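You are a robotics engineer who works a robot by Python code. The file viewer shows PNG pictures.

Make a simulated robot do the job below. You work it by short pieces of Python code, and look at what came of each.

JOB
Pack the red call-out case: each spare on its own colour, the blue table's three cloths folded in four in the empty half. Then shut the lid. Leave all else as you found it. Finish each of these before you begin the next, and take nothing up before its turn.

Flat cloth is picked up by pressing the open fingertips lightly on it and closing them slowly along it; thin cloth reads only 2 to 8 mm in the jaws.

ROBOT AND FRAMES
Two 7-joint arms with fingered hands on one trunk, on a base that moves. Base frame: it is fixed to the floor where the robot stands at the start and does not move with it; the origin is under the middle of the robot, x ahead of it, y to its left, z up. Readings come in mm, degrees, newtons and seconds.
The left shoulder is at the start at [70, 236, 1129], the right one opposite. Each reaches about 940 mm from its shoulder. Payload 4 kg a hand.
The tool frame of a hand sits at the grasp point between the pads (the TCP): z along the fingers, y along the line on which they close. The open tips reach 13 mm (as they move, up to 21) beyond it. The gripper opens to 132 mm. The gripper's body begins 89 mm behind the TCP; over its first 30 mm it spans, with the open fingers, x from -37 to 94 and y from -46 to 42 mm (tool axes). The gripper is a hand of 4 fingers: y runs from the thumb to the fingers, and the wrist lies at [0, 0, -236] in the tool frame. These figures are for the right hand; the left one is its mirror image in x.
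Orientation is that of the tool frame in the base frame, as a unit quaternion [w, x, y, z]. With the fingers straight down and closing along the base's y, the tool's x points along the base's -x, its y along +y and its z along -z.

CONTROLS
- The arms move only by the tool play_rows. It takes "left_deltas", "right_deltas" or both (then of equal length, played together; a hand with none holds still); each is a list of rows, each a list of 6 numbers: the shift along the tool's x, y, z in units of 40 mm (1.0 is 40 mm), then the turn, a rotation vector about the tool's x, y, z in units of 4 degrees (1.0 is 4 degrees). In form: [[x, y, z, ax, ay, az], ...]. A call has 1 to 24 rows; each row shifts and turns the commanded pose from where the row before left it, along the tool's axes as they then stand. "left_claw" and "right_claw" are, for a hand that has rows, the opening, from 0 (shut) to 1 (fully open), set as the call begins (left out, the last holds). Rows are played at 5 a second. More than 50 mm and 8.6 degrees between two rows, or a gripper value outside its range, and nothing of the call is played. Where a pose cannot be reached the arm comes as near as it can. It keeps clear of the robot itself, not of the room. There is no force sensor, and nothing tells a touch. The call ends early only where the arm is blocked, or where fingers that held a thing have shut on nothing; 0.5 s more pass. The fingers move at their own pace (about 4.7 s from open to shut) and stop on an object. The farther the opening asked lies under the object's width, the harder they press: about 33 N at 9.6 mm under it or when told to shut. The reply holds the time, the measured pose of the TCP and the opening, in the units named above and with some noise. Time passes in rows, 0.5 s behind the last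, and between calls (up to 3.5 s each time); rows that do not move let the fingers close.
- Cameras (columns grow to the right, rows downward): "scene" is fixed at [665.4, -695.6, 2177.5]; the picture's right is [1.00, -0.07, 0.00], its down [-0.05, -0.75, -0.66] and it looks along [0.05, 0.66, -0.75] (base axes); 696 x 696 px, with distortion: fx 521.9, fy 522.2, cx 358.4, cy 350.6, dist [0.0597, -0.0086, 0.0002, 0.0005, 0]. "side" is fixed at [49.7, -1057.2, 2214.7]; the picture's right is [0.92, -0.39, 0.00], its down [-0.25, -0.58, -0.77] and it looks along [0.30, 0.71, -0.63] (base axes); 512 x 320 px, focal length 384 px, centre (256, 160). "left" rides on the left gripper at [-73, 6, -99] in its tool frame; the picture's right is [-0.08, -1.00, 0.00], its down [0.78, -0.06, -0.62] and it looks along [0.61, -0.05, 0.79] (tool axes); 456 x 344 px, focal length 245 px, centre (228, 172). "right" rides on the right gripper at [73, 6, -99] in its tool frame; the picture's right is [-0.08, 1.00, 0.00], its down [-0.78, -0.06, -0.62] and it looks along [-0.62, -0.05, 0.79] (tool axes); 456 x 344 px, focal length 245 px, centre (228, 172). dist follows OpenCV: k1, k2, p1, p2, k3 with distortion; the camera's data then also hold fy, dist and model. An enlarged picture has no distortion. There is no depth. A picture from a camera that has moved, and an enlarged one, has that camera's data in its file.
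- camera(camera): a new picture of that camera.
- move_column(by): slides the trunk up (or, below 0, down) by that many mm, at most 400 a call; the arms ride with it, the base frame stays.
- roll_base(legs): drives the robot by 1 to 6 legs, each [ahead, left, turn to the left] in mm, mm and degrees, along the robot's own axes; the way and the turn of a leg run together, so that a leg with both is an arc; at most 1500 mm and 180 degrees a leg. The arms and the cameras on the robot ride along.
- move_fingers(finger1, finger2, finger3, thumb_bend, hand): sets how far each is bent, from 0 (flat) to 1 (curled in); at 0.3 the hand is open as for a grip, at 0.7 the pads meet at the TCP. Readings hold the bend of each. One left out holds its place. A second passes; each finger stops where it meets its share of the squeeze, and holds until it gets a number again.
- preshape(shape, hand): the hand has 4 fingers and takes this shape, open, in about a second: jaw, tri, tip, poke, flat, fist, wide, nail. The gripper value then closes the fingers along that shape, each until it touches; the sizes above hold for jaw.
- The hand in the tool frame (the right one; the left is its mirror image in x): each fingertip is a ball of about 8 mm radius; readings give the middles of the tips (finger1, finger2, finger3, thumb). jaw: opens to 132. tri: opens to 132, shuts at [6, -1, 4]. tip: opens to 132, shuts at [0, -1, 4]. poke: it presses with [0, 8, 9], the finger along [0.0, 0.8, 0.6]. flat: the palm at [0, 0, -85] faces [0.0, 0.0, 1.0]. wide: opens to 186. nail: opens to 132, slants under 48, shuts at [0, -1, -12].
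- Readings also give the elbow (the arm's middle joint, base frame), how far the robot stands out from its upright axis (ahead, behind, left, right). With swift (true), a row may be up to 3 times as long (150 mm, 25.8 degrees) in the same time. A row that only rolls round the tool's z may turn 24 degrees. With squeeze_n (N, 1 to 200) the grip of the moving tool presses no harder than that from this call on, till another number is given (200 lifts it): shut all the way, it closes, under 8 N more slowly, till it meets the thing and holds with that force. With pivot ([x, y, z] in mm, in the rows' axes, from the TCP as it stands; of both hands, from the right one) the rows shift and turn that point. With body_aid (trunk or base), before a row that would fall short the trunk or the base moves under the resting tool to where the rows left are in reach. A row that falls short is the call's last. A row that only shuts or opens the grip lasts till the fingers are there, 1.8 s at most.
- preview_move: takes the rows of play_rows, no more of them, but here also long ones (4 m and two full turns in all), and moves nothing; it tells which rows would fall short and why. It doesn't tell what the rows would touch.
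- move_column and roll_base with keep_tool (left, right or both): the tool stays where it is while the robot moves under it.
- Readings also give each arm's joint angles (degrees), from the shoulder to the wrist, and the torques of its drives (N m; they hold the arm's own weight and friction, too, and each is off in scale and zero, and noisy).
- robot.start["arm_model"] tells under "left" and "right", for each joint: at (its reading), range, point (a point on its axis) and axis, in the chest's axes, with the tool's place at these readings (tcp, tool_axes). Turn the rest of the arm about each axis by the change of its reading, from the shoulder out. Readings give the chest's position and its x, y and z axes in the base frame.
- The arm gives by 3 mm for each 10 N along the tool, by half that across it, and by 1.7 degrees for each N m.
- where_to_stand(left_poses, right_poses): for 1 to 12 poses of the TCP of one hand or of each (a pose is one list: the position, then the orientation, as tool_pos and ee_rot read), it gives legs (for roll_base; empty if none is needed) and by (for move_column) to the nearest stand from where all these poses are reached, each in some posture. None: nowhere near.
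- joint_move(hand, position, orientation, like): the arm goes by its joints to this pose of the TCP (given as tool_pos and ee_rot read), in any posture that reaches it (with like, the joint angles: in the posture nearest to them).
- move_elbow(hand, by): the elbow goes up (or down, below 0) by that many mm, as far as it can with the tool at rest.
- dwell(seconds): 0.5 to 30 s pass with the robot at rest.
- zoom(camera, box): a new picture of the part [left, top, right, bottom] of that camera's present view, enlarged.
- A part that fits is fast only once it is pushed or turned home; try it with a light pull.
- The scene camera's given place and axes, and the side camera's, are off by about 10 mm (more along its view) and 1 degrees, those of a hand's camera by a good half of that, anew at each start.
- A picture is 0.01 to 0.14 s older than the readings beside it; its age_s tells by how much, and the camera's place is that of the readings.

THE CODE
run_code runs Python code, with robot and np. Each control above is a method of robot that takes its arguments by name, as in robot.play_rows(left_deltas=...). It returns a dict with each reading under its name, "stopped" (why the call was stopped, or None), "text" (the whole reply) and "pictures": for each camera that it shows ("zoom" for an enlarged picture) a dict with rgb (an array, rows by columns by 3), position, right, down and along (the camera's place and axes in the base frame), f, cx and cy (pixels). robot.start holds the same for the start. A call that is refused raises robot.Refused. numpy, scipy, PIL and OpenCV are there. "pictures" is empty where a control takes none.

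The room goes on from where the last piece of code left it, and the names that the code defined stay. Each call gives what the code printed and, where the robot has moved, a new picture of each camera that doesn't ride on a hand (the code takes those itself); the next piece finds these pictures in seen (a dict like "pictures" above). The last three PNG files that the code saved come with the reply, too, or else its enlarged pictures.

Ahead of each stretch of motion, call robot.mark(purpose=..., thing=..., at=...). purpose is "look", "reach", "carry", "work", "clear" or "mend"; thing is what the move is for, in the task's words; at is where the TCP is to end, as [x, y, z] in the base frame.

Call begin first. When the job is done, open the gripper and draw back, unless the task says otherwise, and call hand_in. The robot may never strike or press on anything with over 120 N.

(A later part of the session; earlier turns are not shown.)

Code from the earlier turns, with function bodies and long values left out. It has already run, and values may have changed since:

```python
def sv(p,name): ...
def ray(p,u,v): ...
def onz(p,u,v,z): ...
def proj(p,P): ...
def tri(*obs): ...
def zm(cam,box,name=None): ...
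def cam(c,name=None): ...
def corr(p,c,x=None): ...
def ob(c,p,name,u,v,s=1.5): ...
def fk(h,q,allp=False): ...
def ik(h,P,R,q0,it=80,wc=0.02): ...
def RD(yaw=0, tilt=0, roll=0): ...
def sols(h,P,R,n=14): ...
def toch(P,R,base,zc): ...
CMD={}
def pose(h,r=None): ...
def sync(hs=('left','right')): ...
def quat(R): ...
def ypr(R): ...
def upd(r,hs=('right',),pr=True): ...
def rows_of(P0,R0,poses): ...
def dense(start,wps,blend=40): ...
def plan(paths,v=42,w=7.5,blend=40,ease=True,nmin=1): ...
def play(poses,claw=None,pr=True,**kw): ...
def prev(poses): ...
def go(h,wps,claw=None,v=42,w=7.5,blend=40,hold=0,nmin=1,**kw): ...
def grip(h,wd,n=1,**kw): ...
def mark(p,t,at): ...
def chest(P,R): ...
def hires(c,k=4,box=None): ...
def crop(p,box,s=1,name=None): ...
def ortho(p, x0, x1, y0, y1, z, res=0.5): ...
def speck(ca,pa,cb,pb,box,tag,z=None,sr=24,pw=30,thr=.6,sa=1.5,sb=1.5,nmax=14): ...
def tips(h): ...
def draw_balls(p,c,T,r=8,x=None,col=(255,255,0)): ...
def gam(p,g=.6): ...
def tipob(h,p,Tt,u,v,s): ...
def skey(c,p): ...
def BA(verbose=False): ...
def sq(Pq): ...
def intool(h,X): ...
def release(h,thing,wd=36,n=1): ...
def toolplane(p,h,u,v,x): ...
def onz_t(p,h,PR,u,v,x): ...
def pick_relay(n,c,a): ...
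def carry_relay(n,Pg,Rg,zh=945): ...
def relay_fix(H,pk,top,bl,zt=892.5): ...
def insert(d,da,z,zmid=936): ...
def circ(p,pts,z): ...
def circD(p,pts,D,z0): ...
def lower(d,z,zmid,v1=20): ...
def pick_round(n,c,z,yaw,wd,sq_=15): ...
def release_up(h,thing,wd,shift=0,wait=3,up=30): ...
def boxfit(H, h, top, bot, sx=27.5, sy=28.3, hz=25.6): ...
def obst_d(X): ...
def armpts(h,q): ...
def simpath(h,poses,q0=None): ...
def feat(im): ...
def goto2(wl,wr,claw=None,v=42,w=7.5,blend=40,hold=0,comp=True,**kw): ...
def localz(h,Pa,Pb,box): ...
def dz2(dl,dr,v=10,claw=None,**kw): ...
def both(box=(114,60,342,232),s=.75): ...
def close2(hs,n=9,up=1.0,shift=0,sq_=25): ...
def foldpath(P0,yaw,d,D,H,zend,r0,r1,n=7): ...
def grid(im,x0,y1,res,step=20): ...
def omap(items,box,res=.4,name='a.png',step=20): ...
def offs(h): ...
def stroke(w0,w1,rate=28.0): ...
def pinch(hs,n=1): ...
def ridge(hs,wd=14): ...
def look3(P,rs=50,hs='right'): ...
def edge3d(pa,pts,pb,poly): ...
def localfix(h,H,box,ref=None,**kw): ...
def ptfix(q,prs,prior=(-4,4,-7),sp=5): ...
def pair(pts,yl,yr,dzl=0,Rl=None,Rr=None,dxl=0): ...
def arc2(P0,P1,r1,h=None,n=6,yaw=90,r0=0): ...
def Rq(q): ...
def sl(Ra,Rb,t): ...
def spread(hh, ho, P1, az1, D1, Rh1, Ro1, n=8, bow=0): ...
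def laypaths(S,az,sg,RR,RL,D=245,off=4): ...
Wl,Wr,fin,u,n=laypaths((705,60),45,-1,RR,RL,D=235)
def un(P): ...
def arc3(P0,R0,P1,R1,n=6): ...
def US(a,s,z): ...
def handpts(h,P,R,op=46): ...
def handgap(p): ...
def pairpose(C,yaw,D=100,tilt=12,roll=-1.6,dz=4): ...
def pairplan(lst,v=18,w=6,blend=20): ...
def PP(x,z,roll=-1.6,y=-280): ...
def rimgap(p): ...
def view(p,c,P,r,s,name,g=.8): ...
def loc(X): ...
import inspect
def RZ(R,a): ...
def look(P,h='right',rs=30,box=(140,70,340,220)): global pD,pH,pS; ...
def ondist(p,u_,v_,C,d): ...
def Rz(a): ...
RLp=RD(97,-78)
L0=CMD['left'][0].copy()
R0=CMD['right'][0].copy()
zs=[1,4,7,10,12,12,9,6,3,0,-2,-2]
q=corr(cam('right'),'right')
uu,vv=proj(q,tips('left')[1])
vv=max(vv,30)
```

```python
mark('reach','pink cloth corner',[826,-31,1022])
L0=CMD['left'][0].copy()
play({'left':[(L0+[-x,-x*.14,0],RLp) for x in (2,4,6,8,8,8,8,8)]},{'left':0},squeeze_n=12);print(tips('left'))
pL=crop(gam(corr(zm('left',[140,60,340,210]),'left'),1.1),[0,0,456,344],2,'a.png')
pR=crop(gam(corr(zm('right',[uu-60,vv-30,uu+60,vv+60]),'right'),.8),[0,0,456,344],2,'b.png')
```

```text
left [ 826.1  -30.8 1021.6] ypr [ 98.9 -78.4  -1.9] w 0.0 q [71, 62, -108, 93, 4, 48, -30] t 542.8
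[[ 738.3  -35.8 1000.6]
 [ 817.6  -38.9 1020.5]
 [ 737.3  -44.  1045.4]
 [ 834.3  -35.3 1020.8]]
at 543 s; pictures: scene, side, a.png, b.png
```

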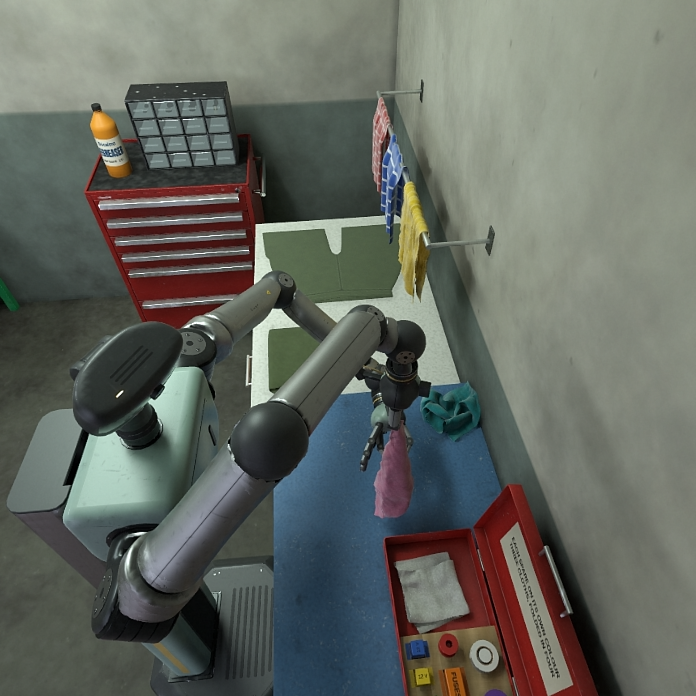

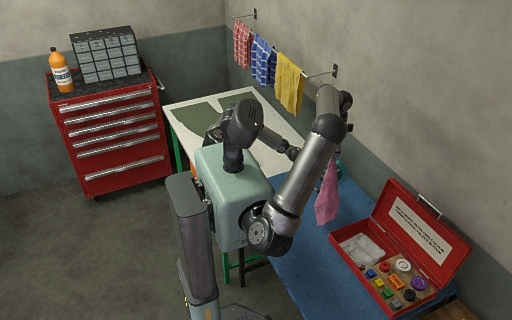

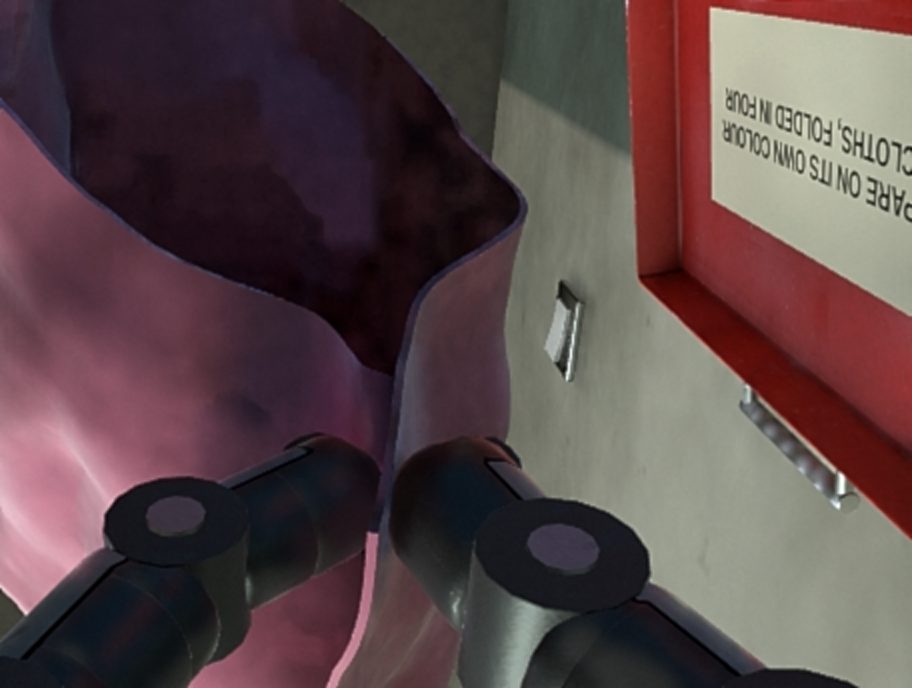

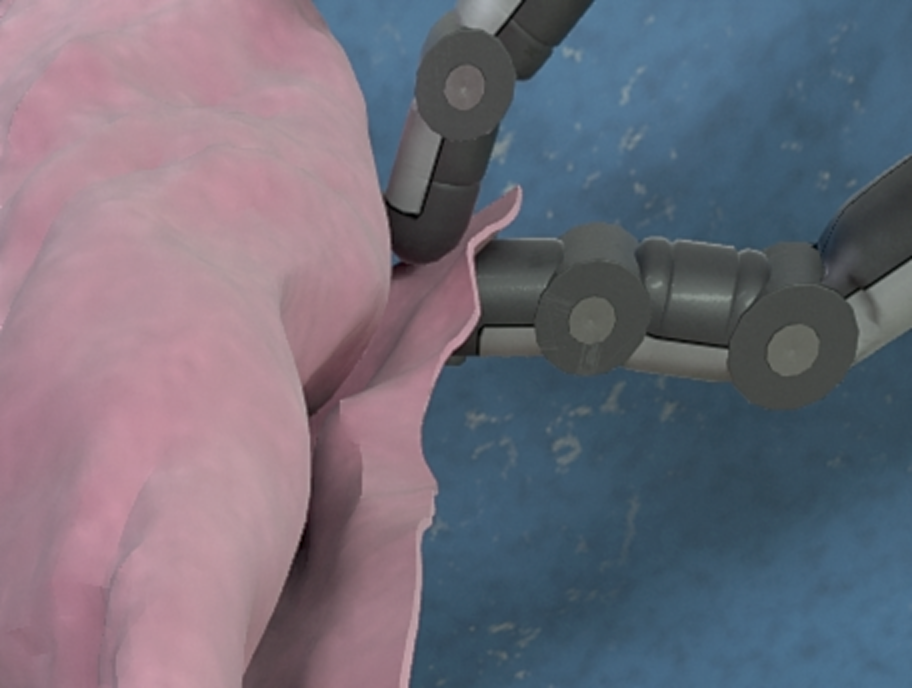

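```python
print(u,n)
for k in ('RR','RL','S','az','sg'):
    v=globals().get(k); print(k, ypr(v) if isinstance(v,np.ndarray) and v.shape==(3,3) else v)
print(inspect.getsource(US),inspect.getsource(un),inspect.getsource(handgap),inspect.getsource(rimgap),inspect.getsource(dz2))
```

```text
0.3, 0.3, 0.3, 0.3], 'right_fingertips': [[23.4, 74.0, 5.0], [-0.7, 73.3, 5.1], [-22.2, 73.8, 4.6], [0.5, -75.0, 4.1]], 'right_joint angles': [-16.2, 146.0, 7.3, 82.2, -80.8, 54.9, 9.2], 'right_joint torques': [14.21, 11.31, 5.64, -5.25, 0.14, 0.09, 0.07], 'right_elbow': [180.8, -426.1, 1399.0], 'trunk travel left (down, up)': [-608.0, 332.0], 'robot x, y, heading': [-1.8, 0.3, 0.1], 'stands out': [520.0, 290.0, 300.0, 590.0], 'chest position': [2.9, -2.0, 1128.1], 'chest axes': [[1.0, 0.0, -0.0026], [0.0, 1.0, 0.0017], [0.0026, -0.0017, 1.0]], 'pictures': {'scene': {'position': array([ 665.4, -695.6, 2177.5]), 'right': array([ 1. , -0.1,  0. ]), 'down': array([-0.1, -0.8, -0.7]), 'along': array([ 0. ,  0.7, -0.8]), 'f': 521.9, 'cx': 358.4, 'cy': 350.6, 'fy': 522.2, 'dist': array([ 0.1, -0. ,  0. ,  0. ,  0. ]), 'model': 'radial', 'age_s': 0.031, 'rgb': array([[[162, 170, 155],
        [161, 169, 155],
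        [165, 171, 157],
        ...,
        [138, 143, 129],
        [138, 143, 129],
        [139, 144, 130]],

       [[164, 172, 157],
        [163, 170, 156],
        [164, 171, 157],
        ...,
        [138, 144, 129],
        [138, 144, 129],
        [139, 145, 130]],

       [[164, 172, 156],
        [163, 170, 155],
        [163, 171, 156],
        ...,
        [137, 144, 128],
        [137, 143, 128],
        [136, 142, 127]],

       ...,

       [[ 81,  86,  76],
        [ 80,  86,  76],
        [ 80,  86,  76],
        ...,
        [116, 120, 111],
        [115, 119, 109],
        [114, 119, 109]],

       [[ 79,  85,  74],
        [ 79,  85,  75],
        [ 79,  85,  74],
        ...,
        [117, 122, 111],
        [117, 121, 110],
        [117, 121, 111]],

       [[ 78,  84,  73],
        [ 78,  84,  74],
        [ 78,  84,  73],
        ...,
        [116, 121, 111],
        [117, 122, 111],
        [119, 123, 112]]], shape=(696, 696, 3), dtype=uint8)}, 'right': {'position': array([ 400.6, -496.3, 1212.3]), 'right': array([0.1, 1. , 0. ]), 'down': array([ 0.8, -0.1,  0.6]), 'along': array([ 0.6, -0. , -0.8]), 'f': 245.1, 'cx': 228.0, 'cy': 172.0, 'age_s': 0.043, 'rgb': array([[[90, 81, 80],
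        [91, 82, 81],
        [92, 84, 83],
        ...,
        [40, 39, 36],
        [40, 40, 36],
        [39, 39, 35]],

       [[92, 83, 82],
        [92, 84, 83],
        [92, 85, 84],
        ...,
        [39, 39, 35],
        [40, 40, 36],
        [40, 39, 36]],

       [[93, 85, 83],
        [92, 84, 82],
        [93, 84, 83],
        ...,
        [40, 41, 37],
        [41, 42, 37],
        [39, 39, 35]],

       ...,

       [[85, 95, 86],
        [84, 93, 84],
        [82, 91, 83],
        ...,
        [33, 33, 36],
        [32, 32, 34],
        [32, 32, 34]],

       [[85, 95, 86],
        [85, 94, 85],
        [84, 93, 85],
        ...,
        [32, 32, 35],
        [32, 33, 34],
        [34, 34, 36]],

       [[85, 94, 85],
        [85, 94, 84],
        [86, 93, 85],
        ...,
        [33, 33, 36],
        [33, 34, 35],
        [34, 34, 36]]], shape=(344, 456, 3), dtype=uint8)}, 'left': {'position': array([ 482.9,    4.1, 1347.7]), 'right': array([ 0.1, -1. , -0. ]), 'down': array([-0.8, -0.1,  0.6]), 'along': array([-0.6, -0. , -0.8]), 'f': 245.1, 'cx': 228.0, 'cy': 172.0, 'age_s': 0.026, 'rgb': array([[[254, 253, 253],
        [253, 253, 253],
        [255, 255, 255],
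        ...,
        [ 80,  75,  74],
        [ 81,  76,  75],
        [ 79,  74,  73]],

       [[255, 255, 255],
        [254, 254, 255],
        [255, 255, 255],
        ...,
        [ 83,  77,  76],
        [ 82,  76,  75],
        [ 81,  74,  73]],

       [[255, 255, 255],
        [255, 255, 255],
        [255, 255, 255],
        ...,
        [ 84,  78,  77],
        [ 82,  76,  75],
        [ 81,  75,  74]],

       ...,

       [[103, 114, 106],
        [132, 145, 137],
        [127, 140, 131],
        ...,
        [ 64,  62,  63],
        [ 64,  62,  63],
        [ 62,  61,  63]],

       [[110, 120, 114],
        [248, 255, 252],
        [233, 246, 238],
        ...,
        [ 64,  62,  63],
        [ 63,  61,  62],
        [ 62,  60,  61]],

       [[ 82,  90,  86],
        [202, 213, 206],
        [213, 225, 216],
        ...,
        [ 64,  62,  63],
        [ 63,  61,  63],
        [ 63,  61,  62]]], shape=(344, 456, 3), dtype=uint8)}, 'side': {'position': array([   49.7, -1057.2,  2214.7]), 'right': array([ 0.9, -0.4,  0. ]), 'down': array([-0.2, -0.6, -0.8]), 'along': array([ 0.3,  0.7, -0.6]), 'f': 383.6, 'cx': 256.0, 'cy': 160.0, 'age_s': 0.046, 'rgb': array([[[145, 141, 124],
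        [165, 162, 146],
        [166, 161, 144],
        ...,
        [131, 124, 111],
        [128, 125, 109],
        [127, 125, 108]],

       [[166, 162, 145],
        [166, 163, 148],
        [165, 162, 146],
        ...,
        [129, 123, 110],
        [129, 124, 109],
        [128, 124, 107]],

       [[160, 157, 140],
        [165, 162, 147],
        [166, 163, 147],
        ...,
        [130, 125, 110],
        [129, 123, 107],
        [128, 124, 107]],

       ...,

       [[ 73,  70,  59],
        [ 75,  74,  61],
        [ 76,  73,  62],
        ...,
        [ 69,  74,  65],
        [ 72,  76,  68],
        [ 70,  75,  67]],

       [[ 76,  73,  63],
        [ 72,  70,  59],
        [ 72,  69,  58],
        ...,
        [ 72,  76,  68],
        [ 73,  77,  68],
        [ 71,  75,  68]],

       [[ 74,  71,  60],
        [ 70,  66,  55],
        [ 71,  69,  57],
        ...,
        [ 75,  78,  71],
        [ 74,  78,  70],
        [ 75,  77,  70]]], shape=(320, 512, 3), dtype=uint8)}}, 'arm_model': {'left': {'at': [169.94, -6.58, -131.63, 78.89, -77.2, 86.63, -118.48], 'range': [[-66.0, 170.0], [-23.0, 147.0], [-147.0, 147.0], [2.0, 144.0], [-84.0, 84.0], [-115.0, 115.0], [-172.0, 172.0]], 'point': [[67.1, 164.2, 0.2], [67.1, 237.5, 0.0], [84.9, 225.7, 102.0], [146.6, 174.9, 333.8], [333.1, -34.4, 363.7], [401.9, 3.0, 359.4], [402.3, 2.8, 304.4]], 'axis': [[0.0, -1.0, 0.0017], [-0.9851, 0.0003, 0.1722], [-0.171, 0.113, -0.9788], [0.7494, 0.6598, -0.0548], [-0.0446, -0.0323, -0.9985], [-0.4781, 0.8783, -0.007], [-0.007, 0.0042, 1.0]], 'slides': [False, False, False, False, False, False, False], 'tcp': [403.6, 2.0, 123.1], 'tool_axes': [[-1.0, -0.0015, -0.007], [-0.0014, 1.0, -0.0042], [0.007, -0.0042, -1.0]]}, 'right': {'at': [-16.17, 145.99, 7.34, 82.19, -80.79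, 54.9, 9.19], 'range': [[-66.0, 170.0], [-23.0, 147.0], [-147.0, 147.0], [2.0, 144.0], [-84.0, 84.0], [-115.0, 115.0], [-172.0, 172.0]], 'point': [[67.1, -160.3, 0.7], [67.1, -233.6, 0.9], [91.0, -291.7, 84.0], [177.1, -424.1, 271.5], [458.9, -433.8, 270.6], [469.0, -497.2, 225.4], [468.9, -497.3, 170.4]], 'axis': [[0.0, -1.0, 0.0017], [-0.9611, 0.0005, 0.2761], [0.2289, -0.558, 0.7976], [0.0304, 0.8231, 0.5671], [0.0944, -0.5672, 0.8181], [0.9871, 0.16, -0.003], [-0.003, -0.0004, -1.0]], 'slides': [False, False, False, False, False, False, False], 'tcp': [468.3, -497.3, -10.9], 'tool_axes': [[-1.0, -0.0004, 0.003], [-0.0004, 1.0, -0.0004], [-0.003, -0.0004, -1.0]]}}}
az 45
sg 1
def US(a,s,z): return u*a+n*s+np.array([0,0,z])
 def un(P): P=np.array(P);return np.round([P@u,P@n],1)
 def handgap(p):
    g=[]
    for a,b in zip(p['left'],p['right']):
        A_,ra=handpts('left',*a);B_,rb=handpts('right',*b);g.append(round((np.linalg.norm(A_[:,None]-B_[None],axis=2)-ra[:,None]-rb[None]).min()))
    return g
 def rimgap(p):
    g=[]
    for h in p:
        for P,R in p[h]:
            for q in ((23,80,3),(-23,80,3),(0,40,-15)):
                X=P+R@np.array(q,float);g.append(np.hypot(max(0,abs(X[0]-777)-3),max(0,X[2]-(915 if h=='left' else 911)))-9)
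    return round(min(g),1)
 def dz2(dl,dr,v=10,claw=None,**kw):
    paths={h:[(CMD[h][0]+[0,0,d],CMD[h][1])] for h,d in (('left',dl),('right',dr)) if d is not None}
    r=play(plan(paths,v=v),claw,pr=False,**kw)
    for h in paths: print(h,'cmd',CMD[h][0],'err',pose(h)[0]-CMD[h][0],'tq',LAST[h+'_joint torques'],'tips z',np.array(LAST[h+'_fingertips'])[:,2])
at 543 s; pictures: none, as the robot has not moved
```

```python
for k,v in list(globals().items()):
    if isinstance(v,np.ndarray) and v.shape==(3,3): 
        try: print(k,np.round(ypr(v),1))
        except Exception as e: print(k,'?')
print(u,n)
for k in ('Wl','Wr','fin','seq'):
    v=globals().get(k)
    try: print(k,[(np.round(a),np.round(ypr(b))) for a,b in v])
    except Exception: print(k,str(v)[:200])
```

```text
R [ 98.6 -78.4  -1.6]
Rt [ 4. -0. -0.]
Rg [-134.   -0.  -40.]
Rn [ 1.4 -0.  -0. ]
Rb [-180.     0.6 -179. ]
R14 [ 90.  -0. -14.]
Rl [-105.   60.   -0.]
RL [45.  5. -0.]
RR [-150.  -15.   -0.]
RL2 [47.  3. -2.]
RR2 [-147.  -12.  -10.]
RLm [135.  -12.   -1.6]
RRm [135.   12.   -1.6]
RLp [ 97. -78.   0.]
Rv [180.   5.  90.]
RL0 [-20.  20.  -0.]
Rh [90. 15. -0.]
[0.7 0.7 0. ] [-0.7  0.7 -0. ]
Wl [(array([ 714.,  221., 1163.]), array([45.,  5., -0.])), (array([ 732.,  203., 1125.]), array([45.,  5., -0.])), (array([ 757.,  178., 1093.]), array([45.,  5., -0.])), (array([ 803.,  132., 1043.]), array([45.,  5., -0.])), (array([ 856.,   79., 1003.]), array([45.,  5., -0.]))]
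Wr [(array([ 544.,   55., 1160.]), array([-150.,  -15.,   -0.])), (array([ 562.,   37., 1122.]), array([-150.,  -15.,   -0.])), (array([ 587.,   12., 1090.]), array([-150.,  -15.,   -0.])), (array([ 633.,  -34., 1040.]), array([-150.,  -15.,   -0.])), (array([ 686.,  -87., 1000.]), array([-150.,  -15.,   -0.]))]
fin [(array([767., 168., 890.]), array([45.,  5., -0.])), (array([597.,   2., 885.]), array([-150.,  -15.,   -0.]))]
seq [(920, 893, -3), (921, 894, 0), (921, 896, 3), (922, 898, 6), (923, 900, 8), (925, 902, 10), (927, 905, 12), (930, 910, 13), (932, 920, 13), (932, 936, 12), (928, 960, 9), (918, 990, 4), (905, 1015, 0
at 543 s; pictures: none, as the robot has not moved
```

```python
RR=RD(45,22);RL=RD(45,3);Sc=(775,30);Dd=252
Wl,Wr,fin,u,n=laypaths(Sc,45,-1,RR,RL,Dd)
P1=Wr[0][0].copy();P1[2]=1185
W=spread('right','left',P1,45,Dd,RR,RL)
for i,t in enumerate(np.linspace(0,1,9)[1:]):
    dz=(1275-90*t**3)-W['right'][i][0][2]
    W['right'][i]=(W['right'][i][0]+[0,0,dz],W['right'][i][1]);W['left'][i]=(W['left'][i][0]+[3*t,0,dz+3*t],W['left'][i][1])
    print(W['right'][i][0].round(),W['left'][i][0].round())
p=plan(W,v=30,w=7,blend=20);print(len(p['left']),prev(p)[:500]);print(handgap(p))
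pf=plan({'left':W['left']+Wl+[fin[0]],'right':W['right']+Wr+[fin[1]]},v=45,w=8);print(prev(pf)[:600])
for h in pf: print(h,[(round(e,1),round(m)) for q,e,m in simpath(h,pf[h])])
```

```text
[ 776.  -72. 1275.] [ 824.   17. 1036.]
[ 752.  -59. 1274.] [ 824.   61. 1056.]
[ 728.  -46. 1270.] [ 823.   99. 1080.]
[ 704.  -33. 1264.] [ 823.  132. 1105.]
[ 680.  -20. 1253.] [ 820.  158. 1131.]
[ 656.   -7. 1237.] [ 814.  177. 1155.]
[ 632.    6. 1215.] [ 804.  190. 1175.]
[ 608.   19. 1185.] [ 789.  197. 1188.]
15 every row is in reach
left fingertips at the last pose, as now bent (base frame): [[745.0, 277.0, 1187.0], [784.0, 205.0, 1178.0], [711.0, 246.0, 1186.0], [796.0, 193.0, 1180.0]]
right fingertips at the last pose, as now bent (base frame): [[539.0, 59.0, 1173.0], [605.0, 24.0, 1179.0], [569.0, 89.0, 1190.0], [616.0, 12.0, 1181.0]]
[170, 162, 153, 144, 138, 135, 135, 140, 147, 156, 161, 169, 178, 174, 170]
every row is in reach
left fingertips at the last pose, as now bent (base frame): [[797.0, 222.0, 889.0], [837.0, 150.0, 880.0], [763.0, 191.0, 888.0], [849.0, 138.0, 882.0]]
right fingertips at the last pose, as now bent (base frame): [[592.0, 7.0, 873.0], [659.0, -28.0, 879.0], [622.0, 37.0, 890.0], [669.0, -41.0, 881.0]]
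left [(np.float64(0.0), 39), (np.float64(0.0), 38), (np.float64(0.0), 37), (np.float64(0.0), 36), (np.float64(0.0), 29), (np.float64(0.0), 19), (np.float64(0.0), 12), (np.float64(0.0), 7), (np.float64(0.0), 3), (np.float64(0.0), 1), (np.float64(0.5), 0), (np.float64(0.7), 0), (np.float64(0.0), 0), (np.float64(0.0), 4), (np.float64(0.0), 8), (np.float64(0.0), 10), (np.float64(0.0), 12), (np.float64(0.0), 13), (np.float64(0.0), 15), (np.float64(0.0), 17), (np.float64(0.0), 18), (np.float64(0.0), 20), (np.float64(0.0), 20)]
right [(np.float64(0.0), 13), (np.float64(0.0), 15), (np.float64(0.0), 16), (np.float64(0.0), 17), (np.float64(0.0), 18), (np.float64(0.0), 18), (np.float64(0.0), 19), (np.float64(0.0), 18), (np.float64(0.0), 18), (np.float64(0.0), 17), (np.float64(0.0), 16), (np.float64(0.0), 14), (np.float64(0.0), 12), (np.float64(0.0), 12), (np.float64(0.0), 15), (np.float64(0.0), 19), (np.float64(0.0), 24), (np.float64(0.0), 25), (np.float64(0.0), 28), (np.float64(0.0), 29), (np.float64(0.0), 24), (np.float64(0.0), 20), (np.float64(0.0), 19)]
at 543 s; pictures: scene, side
```

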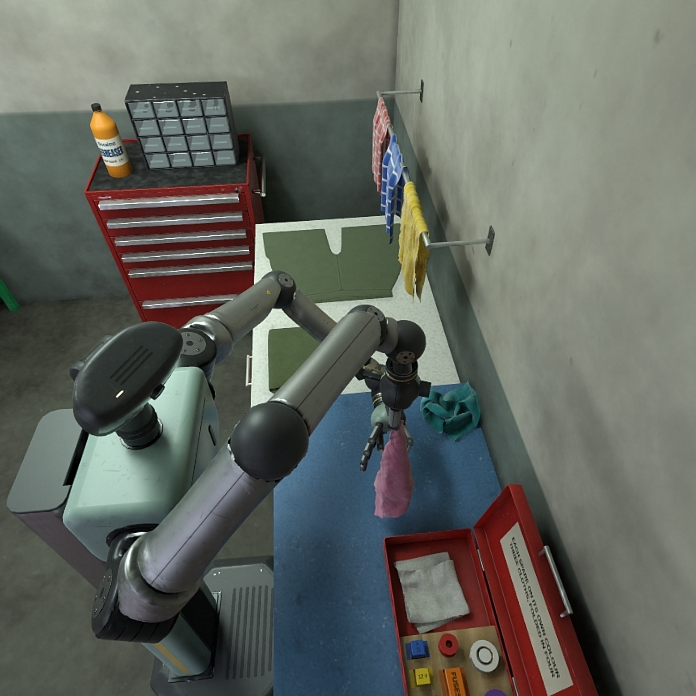

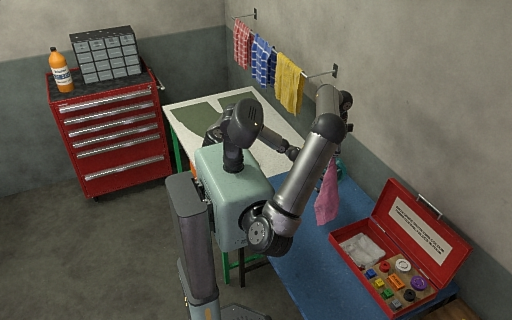

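```python
mark('work','pink cloth',list(W['right'][-1][0].round()))
play(p);print(tips('right'),tips('left'))
P=np.array([700,108,1050.])
q=corr(cam('scene'),'scene');uu,vv=proj(q,P);pS=corr(zm('scene',[uu-90,vv-90,uu+90,vv+90]),'scene');sv(gam(pS,.8),'a.png')
pR=crop(gam(corr(cam('right'),'right'),.8),[0,0,456,344],2,'b.png')
pL=crop(gam(corr(cam('left'),'left'),.8),[0,0,456,344],2,'c.png')
```

```text
right [ 608.1   18.1 1185. ] ypr [45.2 22.3 -0.1] w 0.0 q [147, -12, -101, 117, -41, 15, 95] t 546.4
left [ 790.4  199.  1185.8] ypr [44.9  2.7  0. ] w 0.0 q [143, 52, -136, 106, -82, 25, -92] t 546.4
  off by left [ 1.1  2.1 -2.2]
[[ 539.1   58.9 1173. ]
 [ 605.4   24.1 1178.4]
 [ 568.1   89.6 1189.9]
 [ 615.5   11.9 1181.3]] [[ 751.6  270.8 1183.5]
 [ 783.8  205.7 1178.7]
 [ 719.1  238.2 1181. ]
 [ 795.7  193.5 1180.3]]
at 548 s; pictures: scene, side, a.png, b.png, c.png
```

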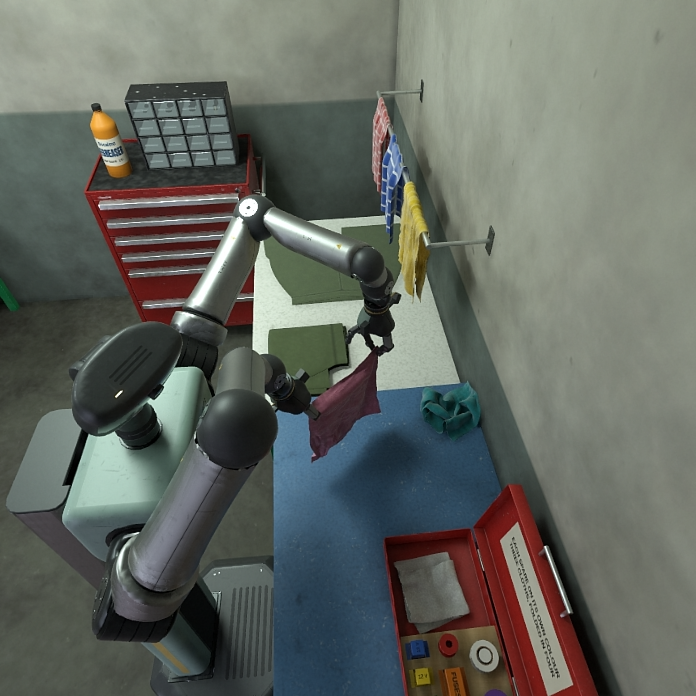

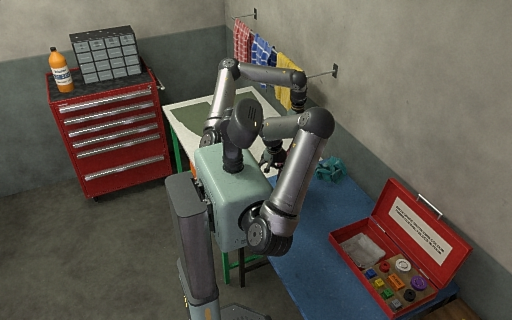

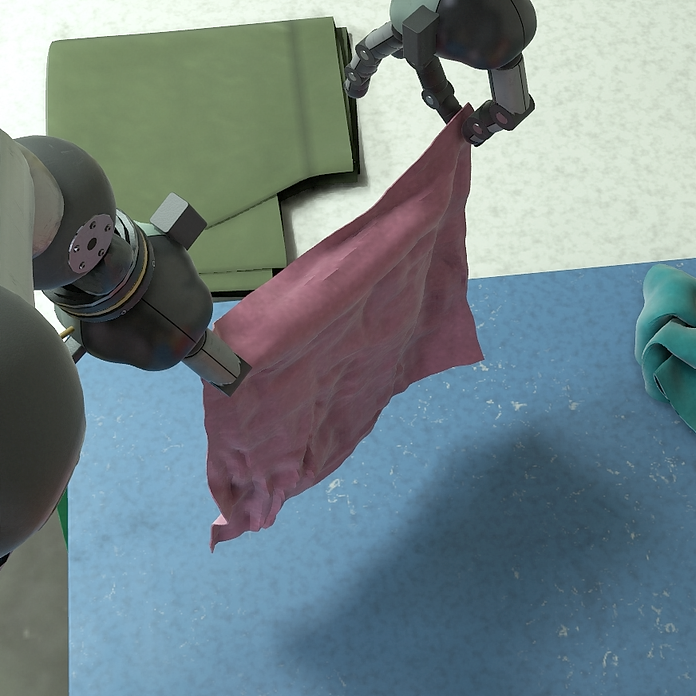

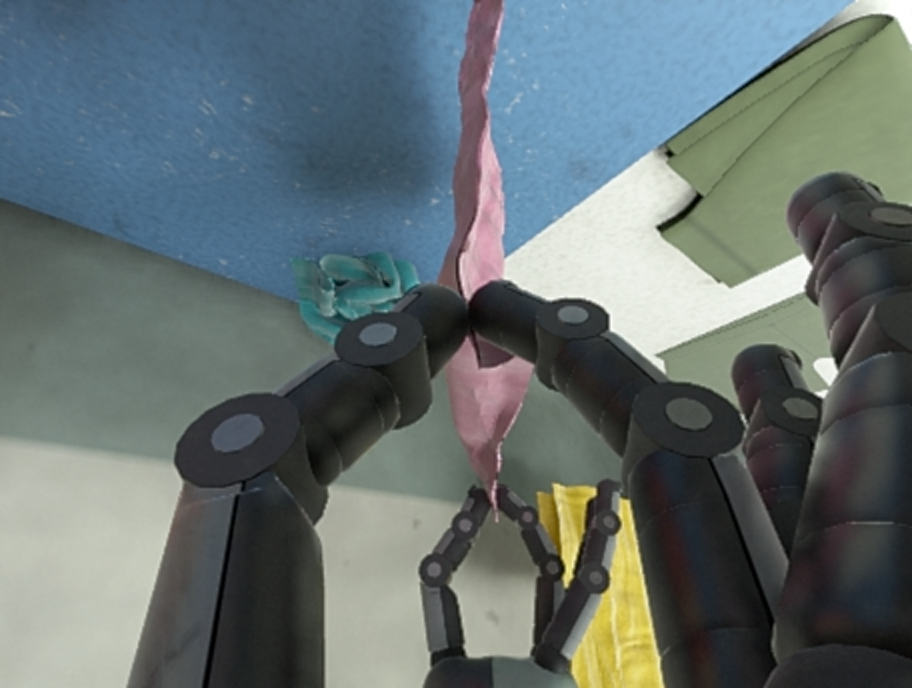

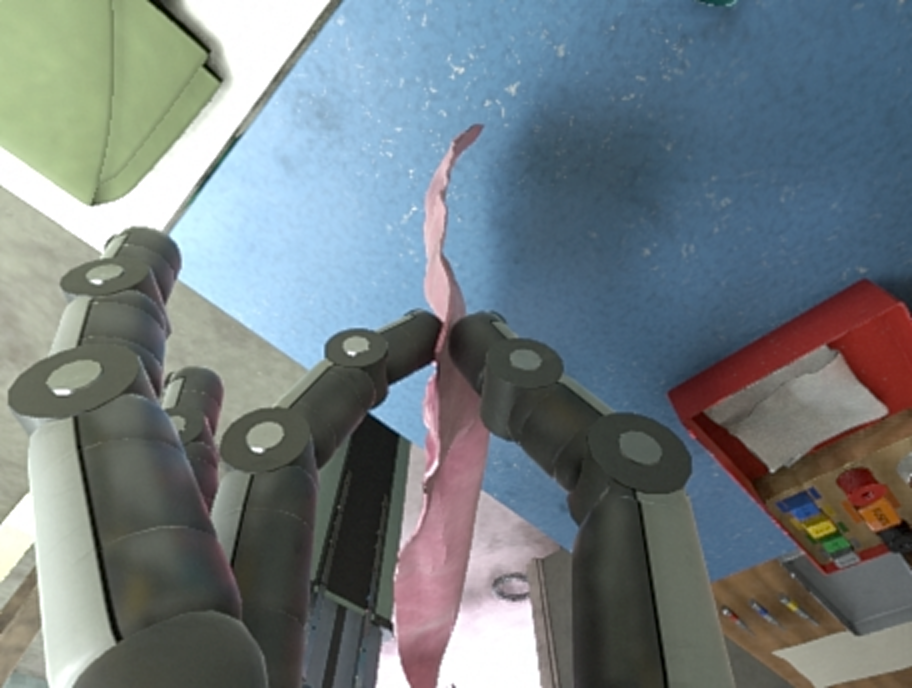

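```python
mark('work','pink cloth',list(Wr[-1][0].round()))
p=plan({'left':Wl[1:],'right':Wr[1:]},v=20,w=6,blend=30);print(len(p['left']))
play(p)
P=np.array([760,45,900.])
q=corr(cam('scene'),'scene');uu,vv=proj(q,P);pS=corr(zm('scene',[uu-90,vv-90,uu+90,vv+90]),'scene');sv(gam(pS,.8),'a.png')
pR=crop(gam(corr(cam('right'),'right'),.8),[0,0,456,344],2,'b.png')
pL=crop(gam(corr(cam('left'),'left'),.8),[0,0,456,344],2,'c.png')
```

```text
16
left [ 931.7   55.5 1000.7] ypr [44.9  2.5  0. ] w 0.0 q [105, 25, -126, 75, -66, 18, -85] t 551.3
right [ 749.5 -123.3  999.5] ypr [45.1 22.3 -0.2] w 0.0 q [117, 4, -129, 118, -36, -12, 62] t 551.3
  off by left [-0.   0.  -2.3]
at 551 s; pictures: scene, side, a.png, b.png, c.png
```

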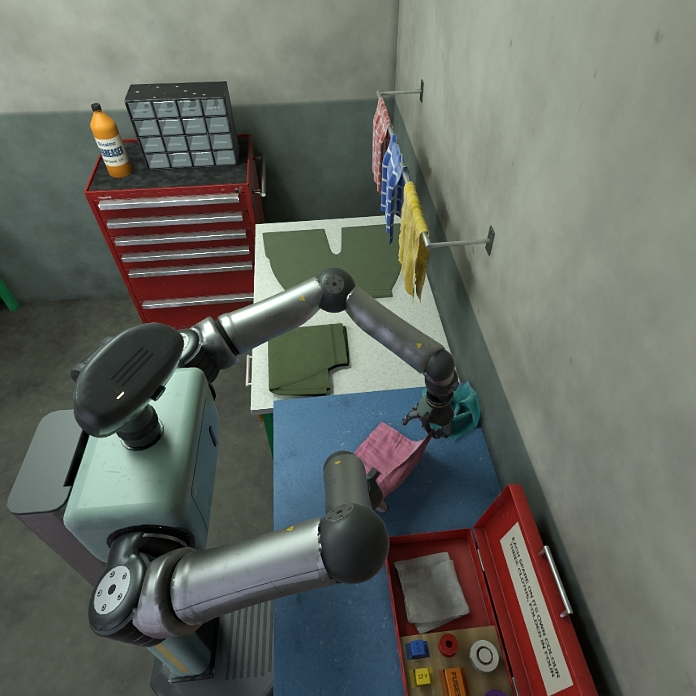

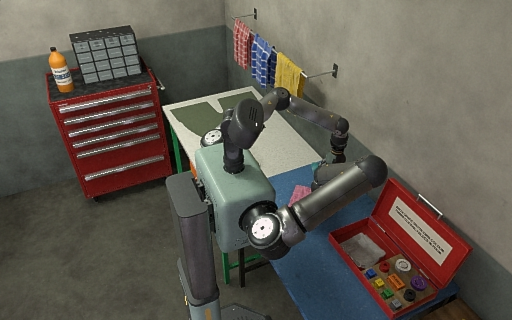

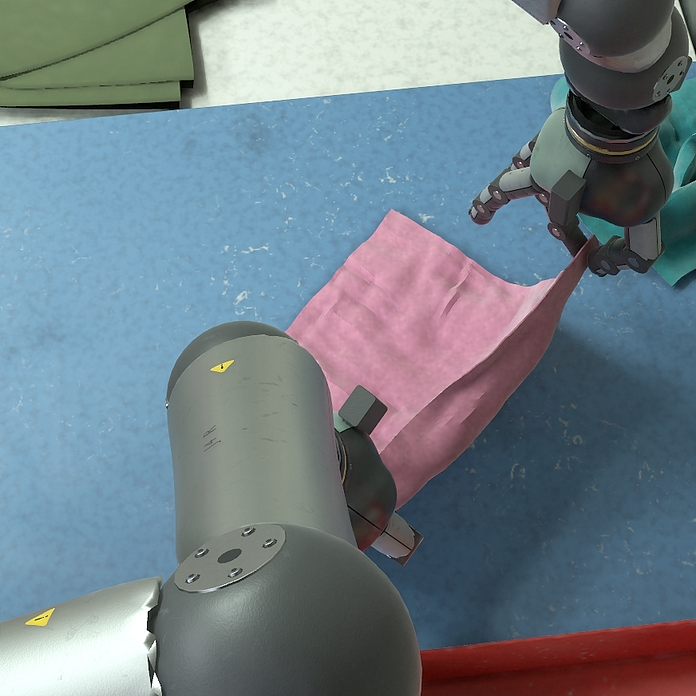

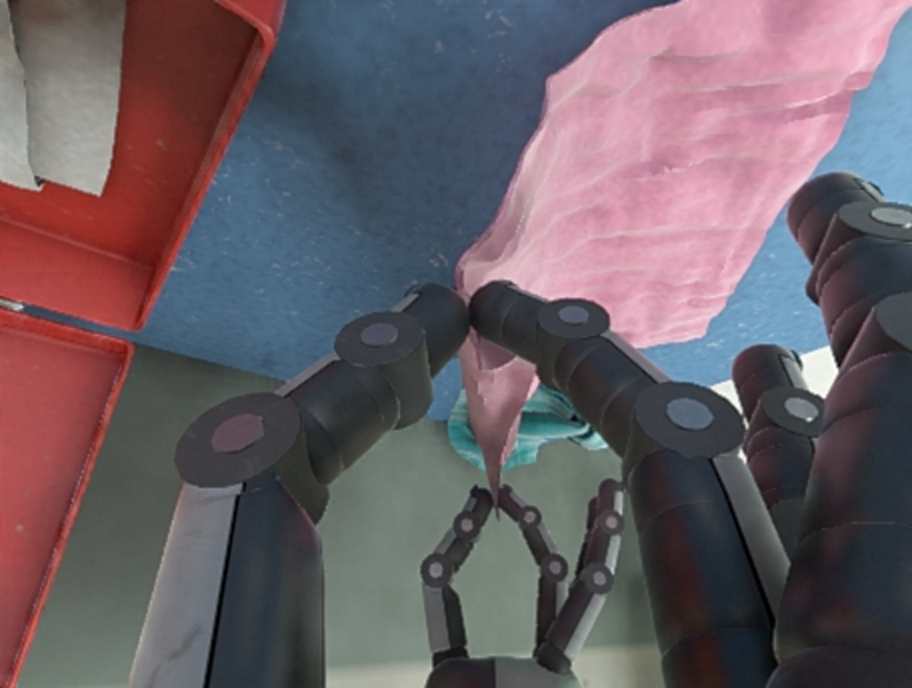

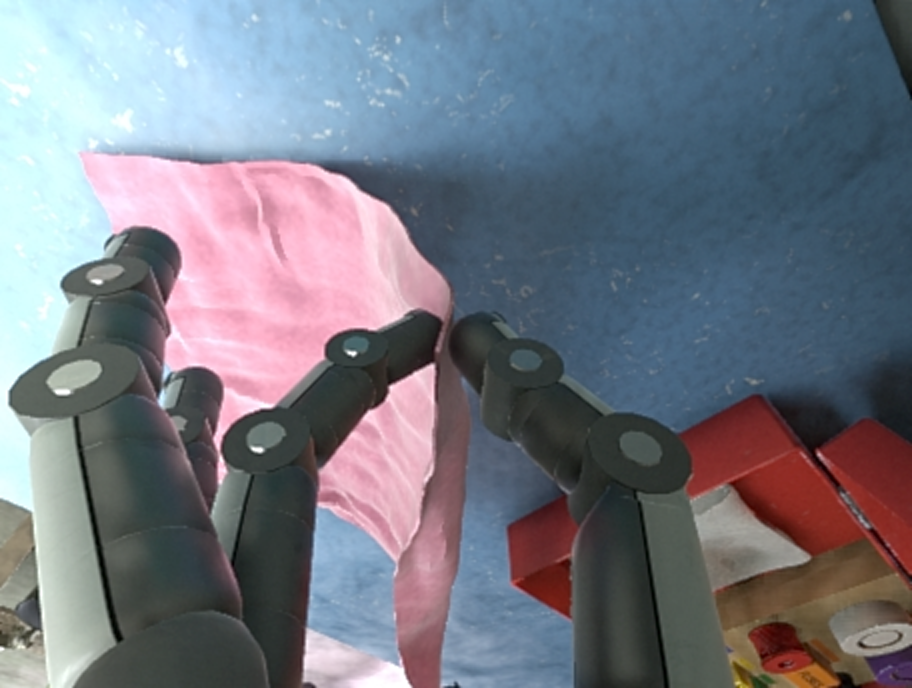

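```python
S3=np.array([775,30,0.])
def rel(P): return np.round([(np.array(P)-S3)@u,(np.array(P)-S3)@n],1)
print('B scene',rel(onz(pS,391,209,859)),'left',rel(onz(pL,81,152,863)),'right',rel(onz(pR,706,337,859)))
for uv in ((905,20),(868,88),(830,150),(750,270)): print('edge R',rel(onz(pR,*uv,859)))
for uv in ((680,2),(600,35)): print('side R',rel(onz(pR,*uv,859)))
for uv in ((340,268),(286,331)): print('edge S',rel(onz(pS,*uv,859)))
for uv in ((450,245),(500,277)): print('side S',rel(onz(pS,*uv,859)))
for uv in ((200,163),(280,162)): print('side L',rel(onz(pL,*uv,863)))
print('pinches',rel(tips('right')[[1,3]].mean(0)),rel(tips('left')[[1,3]].mean(0)))
print('A tip',tri((pS,594,236),(pR,497,520)), tips('left')[[1,3]].mean(0))
pz=crop(gam(corr(zm('right',[190,120,310,210]),'right'),.8),[0,0,456,344],2,'a.png')
q=corr(cam('scene'),'scene');uu,vv=proj(q,CMD['left'][0]);pS2=corr(zm('scene',[uu-20,vv-20,uu+20,vv+20]),'scene');sv(gam(pS2,.8),'b.png')
q=corr(cam('left'),'left');uu,vv=proj(q,CMD['right'][0]);print(uu,vv)
```

```text
B scene [138.3  93.3] left [136.2  91. ] right [144.9 101.4]
edge R [-109.7   87.5]
edge R [-80.5  91.7]
edge R [-46.7  94.3]
edge R [52.6 97.7]
side R [-124.3   -4.9]
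side R [-114.6  -33.4]
edge S [71.1 89. ]
edge S [ 2.9 84.4]
side S [141.8  38. ]
side S [143.6  -8.5]
side L [134.7  34.4]
side L [137.7  -4.9]
pinches [-124.8  -92.1] [128.8 -91.9]
A tip (array([ 928.3,   63. , 1002.9]), [0.2, 0.2]) [931.   56.1 994.4]
211.75002241938864 353.7336405148103
at 551 s; pictures: a.png, b.png
```

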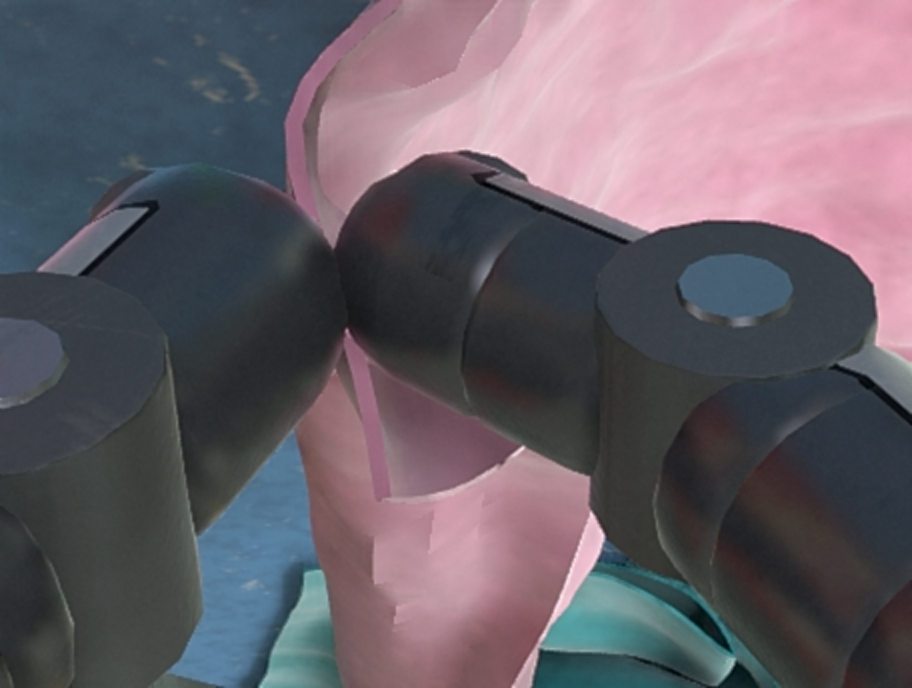

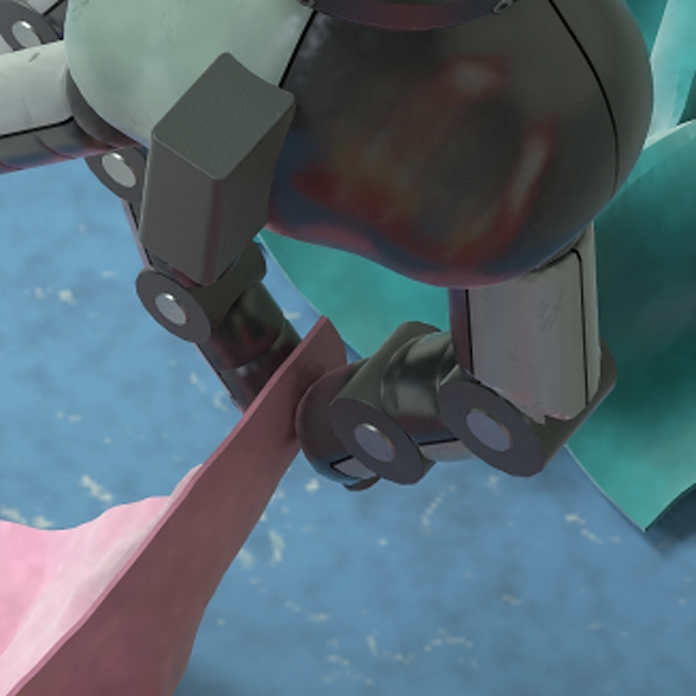

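```python
def SP(a,s,z): return S3+US(a,s,z)
PLf=SP(133,33,897);PRf=SP(-121.5,28,891)
RL2=RD(45,3,-2);RR2=RD(45,18,-2)
p=plan({'left':arc3(*CMD['left'],PLf,RL2),'right':arc3(*CMD['right'],PRf,RR2)},v=16,w=6,blend=20);print(len(p['left']),prev(p)[:300])
mark('work','pink cloth',list(PRf.round()))
if prev(p).startswith('every'):
    play(p);print(tips('right'),tips('left'))
    P=np.array([750,55,870.])
    q=corr(cam('scene'),'scene');uu,vv=proj(q,P);pS=corr(zm('scene',[uu-70,vv-70,uu+70,vv+70]),'scene');sv(gam(pS,.9),'a.png')
    pR=crop(gam(corr(cam('right'),'right'),1),[0,0,456,344],2,'b.png')
    pL=crop(gam(corr(cam('left'),'left'),1),[0,0,456,344],2,'c.png')
```

```text
12 every row is in reach
left fingertips at the last pose, as now bent (base frame): [[806.0, 219.0, 895.0], [839.0, 154.0, 888.0], [774.0, 186.0, 892.0], [851.0, 142.0, 889.0]]
right fingertips at the last pose, as now bent (base frame): [[599.0, 4.0, 883.0], [667.0, -30.0, 884.0], [630.0, 35.0, 897.0
left [844.7 147.2 894.7] ypr [44.9  2.5 -1.9] w 0.0 q [96, 42, -125, 88, -61, 3, -89] t 554.2
right [669.2 -35.4 891.3] ypr [44.9 18.1 -2.2] w 0.0 q [94, -10, -122, 105, -48, -20, 65] t 554.2
  off by left [-1.  -0.2 -2.3]
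[[599.1   4.5 883.5]
 [666.  -29.6 884.8]
 [629.   35.9 897.4]
 [676.4 -41.6 887.2]] [[805.8 219.  895. ]
 [837.9 154.  887.9]
 [773.3 186.4 892.6]
 [849.8 141.8 888.9]]
at 554 s; pictures: scene, side, a.png, b.png, c.png
```

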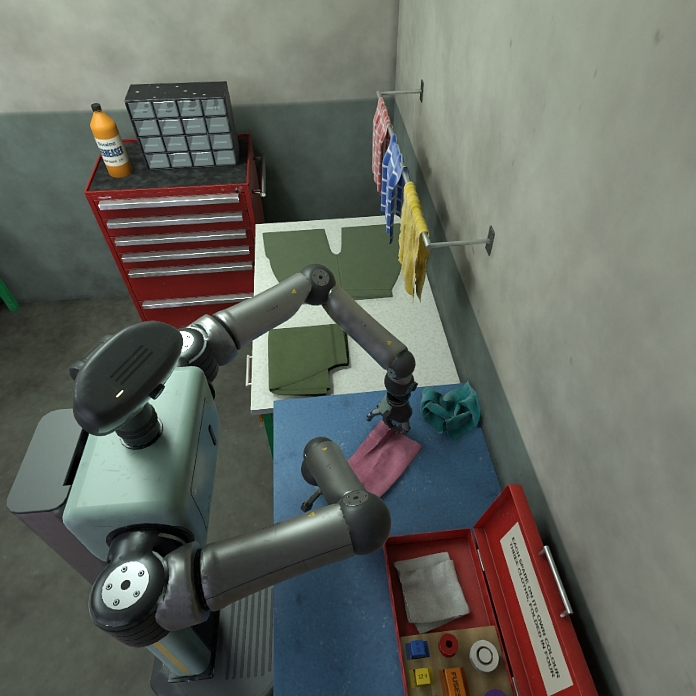

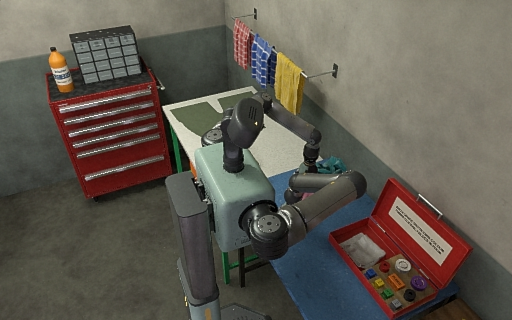

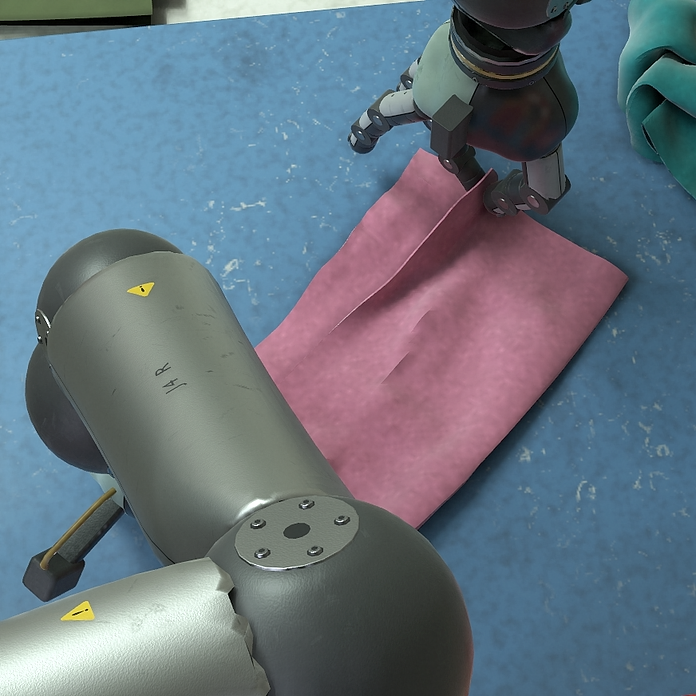

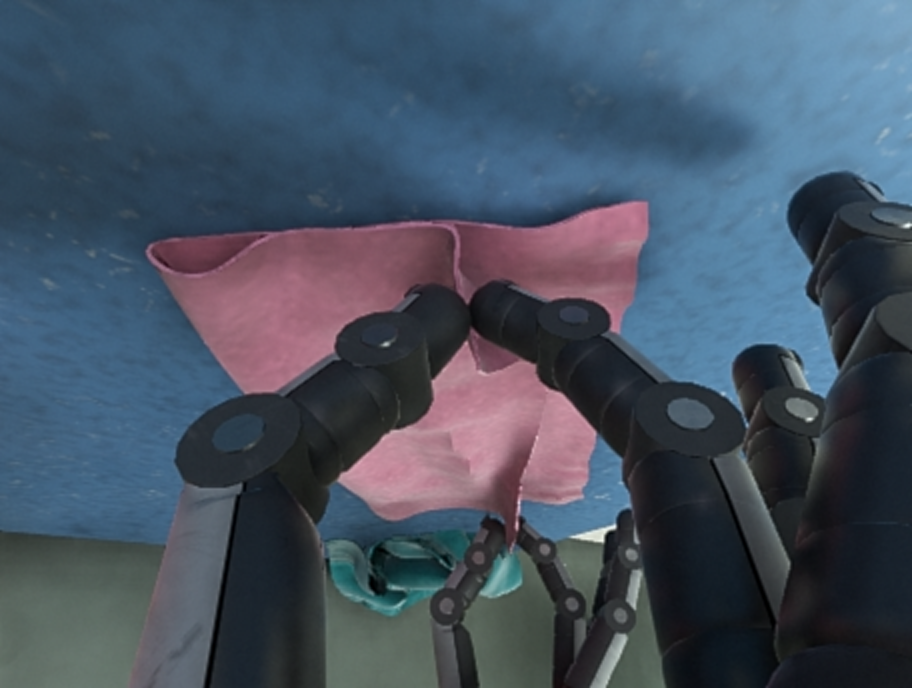

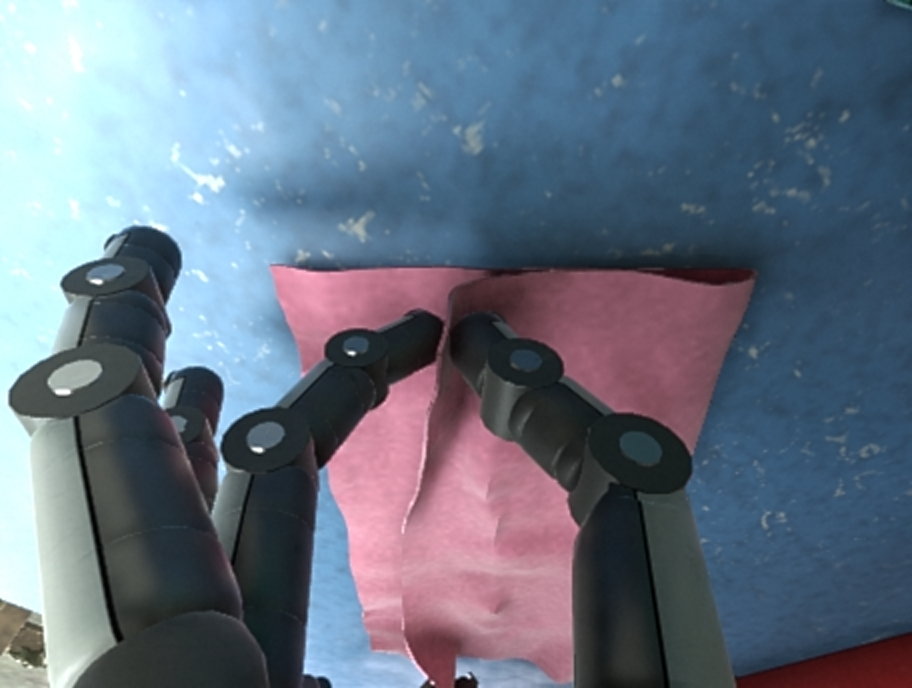

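```python
print('L: B',rel(onz(pL,271,265,863)),'fold',rel(onz(pL,756,272,868)))
print('R: C',rel(onz(pR,648,202,859)),'fold',rel(onz(pR,147,250,866)))
print('S: B',rel(onz(pS,418,149,859)),'fold',rel(onz(pS,629,276,864)),rel(onz(pS,520,410,866)),rel(onz(pS,425,520,866)))
print('S edge',[rel(onz(pS,*q,859)) for q in ((360,220),(315,275),(280,325))])
edge3d(pS,[(410,255),(370,297),(335,328)],pL,[(437,390),(425,440),(418,490),(403,540),(402,620)])
print('top edge',[rel(onz(pS,*q,z)) for q,z in (((410,255),885),((370,297),875),((335,328),866))])
print('D tip',onz(pR,480,370,900))
```

```text
L: B [137.6  93.7] fold [150.5 -55.2]
R: C [-127.3   78.3] fold [-132.8  -55.7]
S: B [139.1  97.7] fold [146.7 -53.6] [ 35.6 -58.7] [-50.4 -59.9]
S edge [array([77.2, 92.1]), array([31.1, 87.9]), array([-7.3, 81.6])]
(410, 255) [788.8 104.1 889.6] [0.0, 0.0]
(370, 297) [764.1  84.8 878.9] [0.0, 0.0]
(335, 328) [742.5  67.  877.7] [0.0, 0.0]
top edge [array([64.5, 44.4]), array([32.9, 47.9]), array([ 8.5, 53.6])]
D tip [673.5 -30.7 900. ]
at 554 s; pictures: none, as the robot has not moved
```

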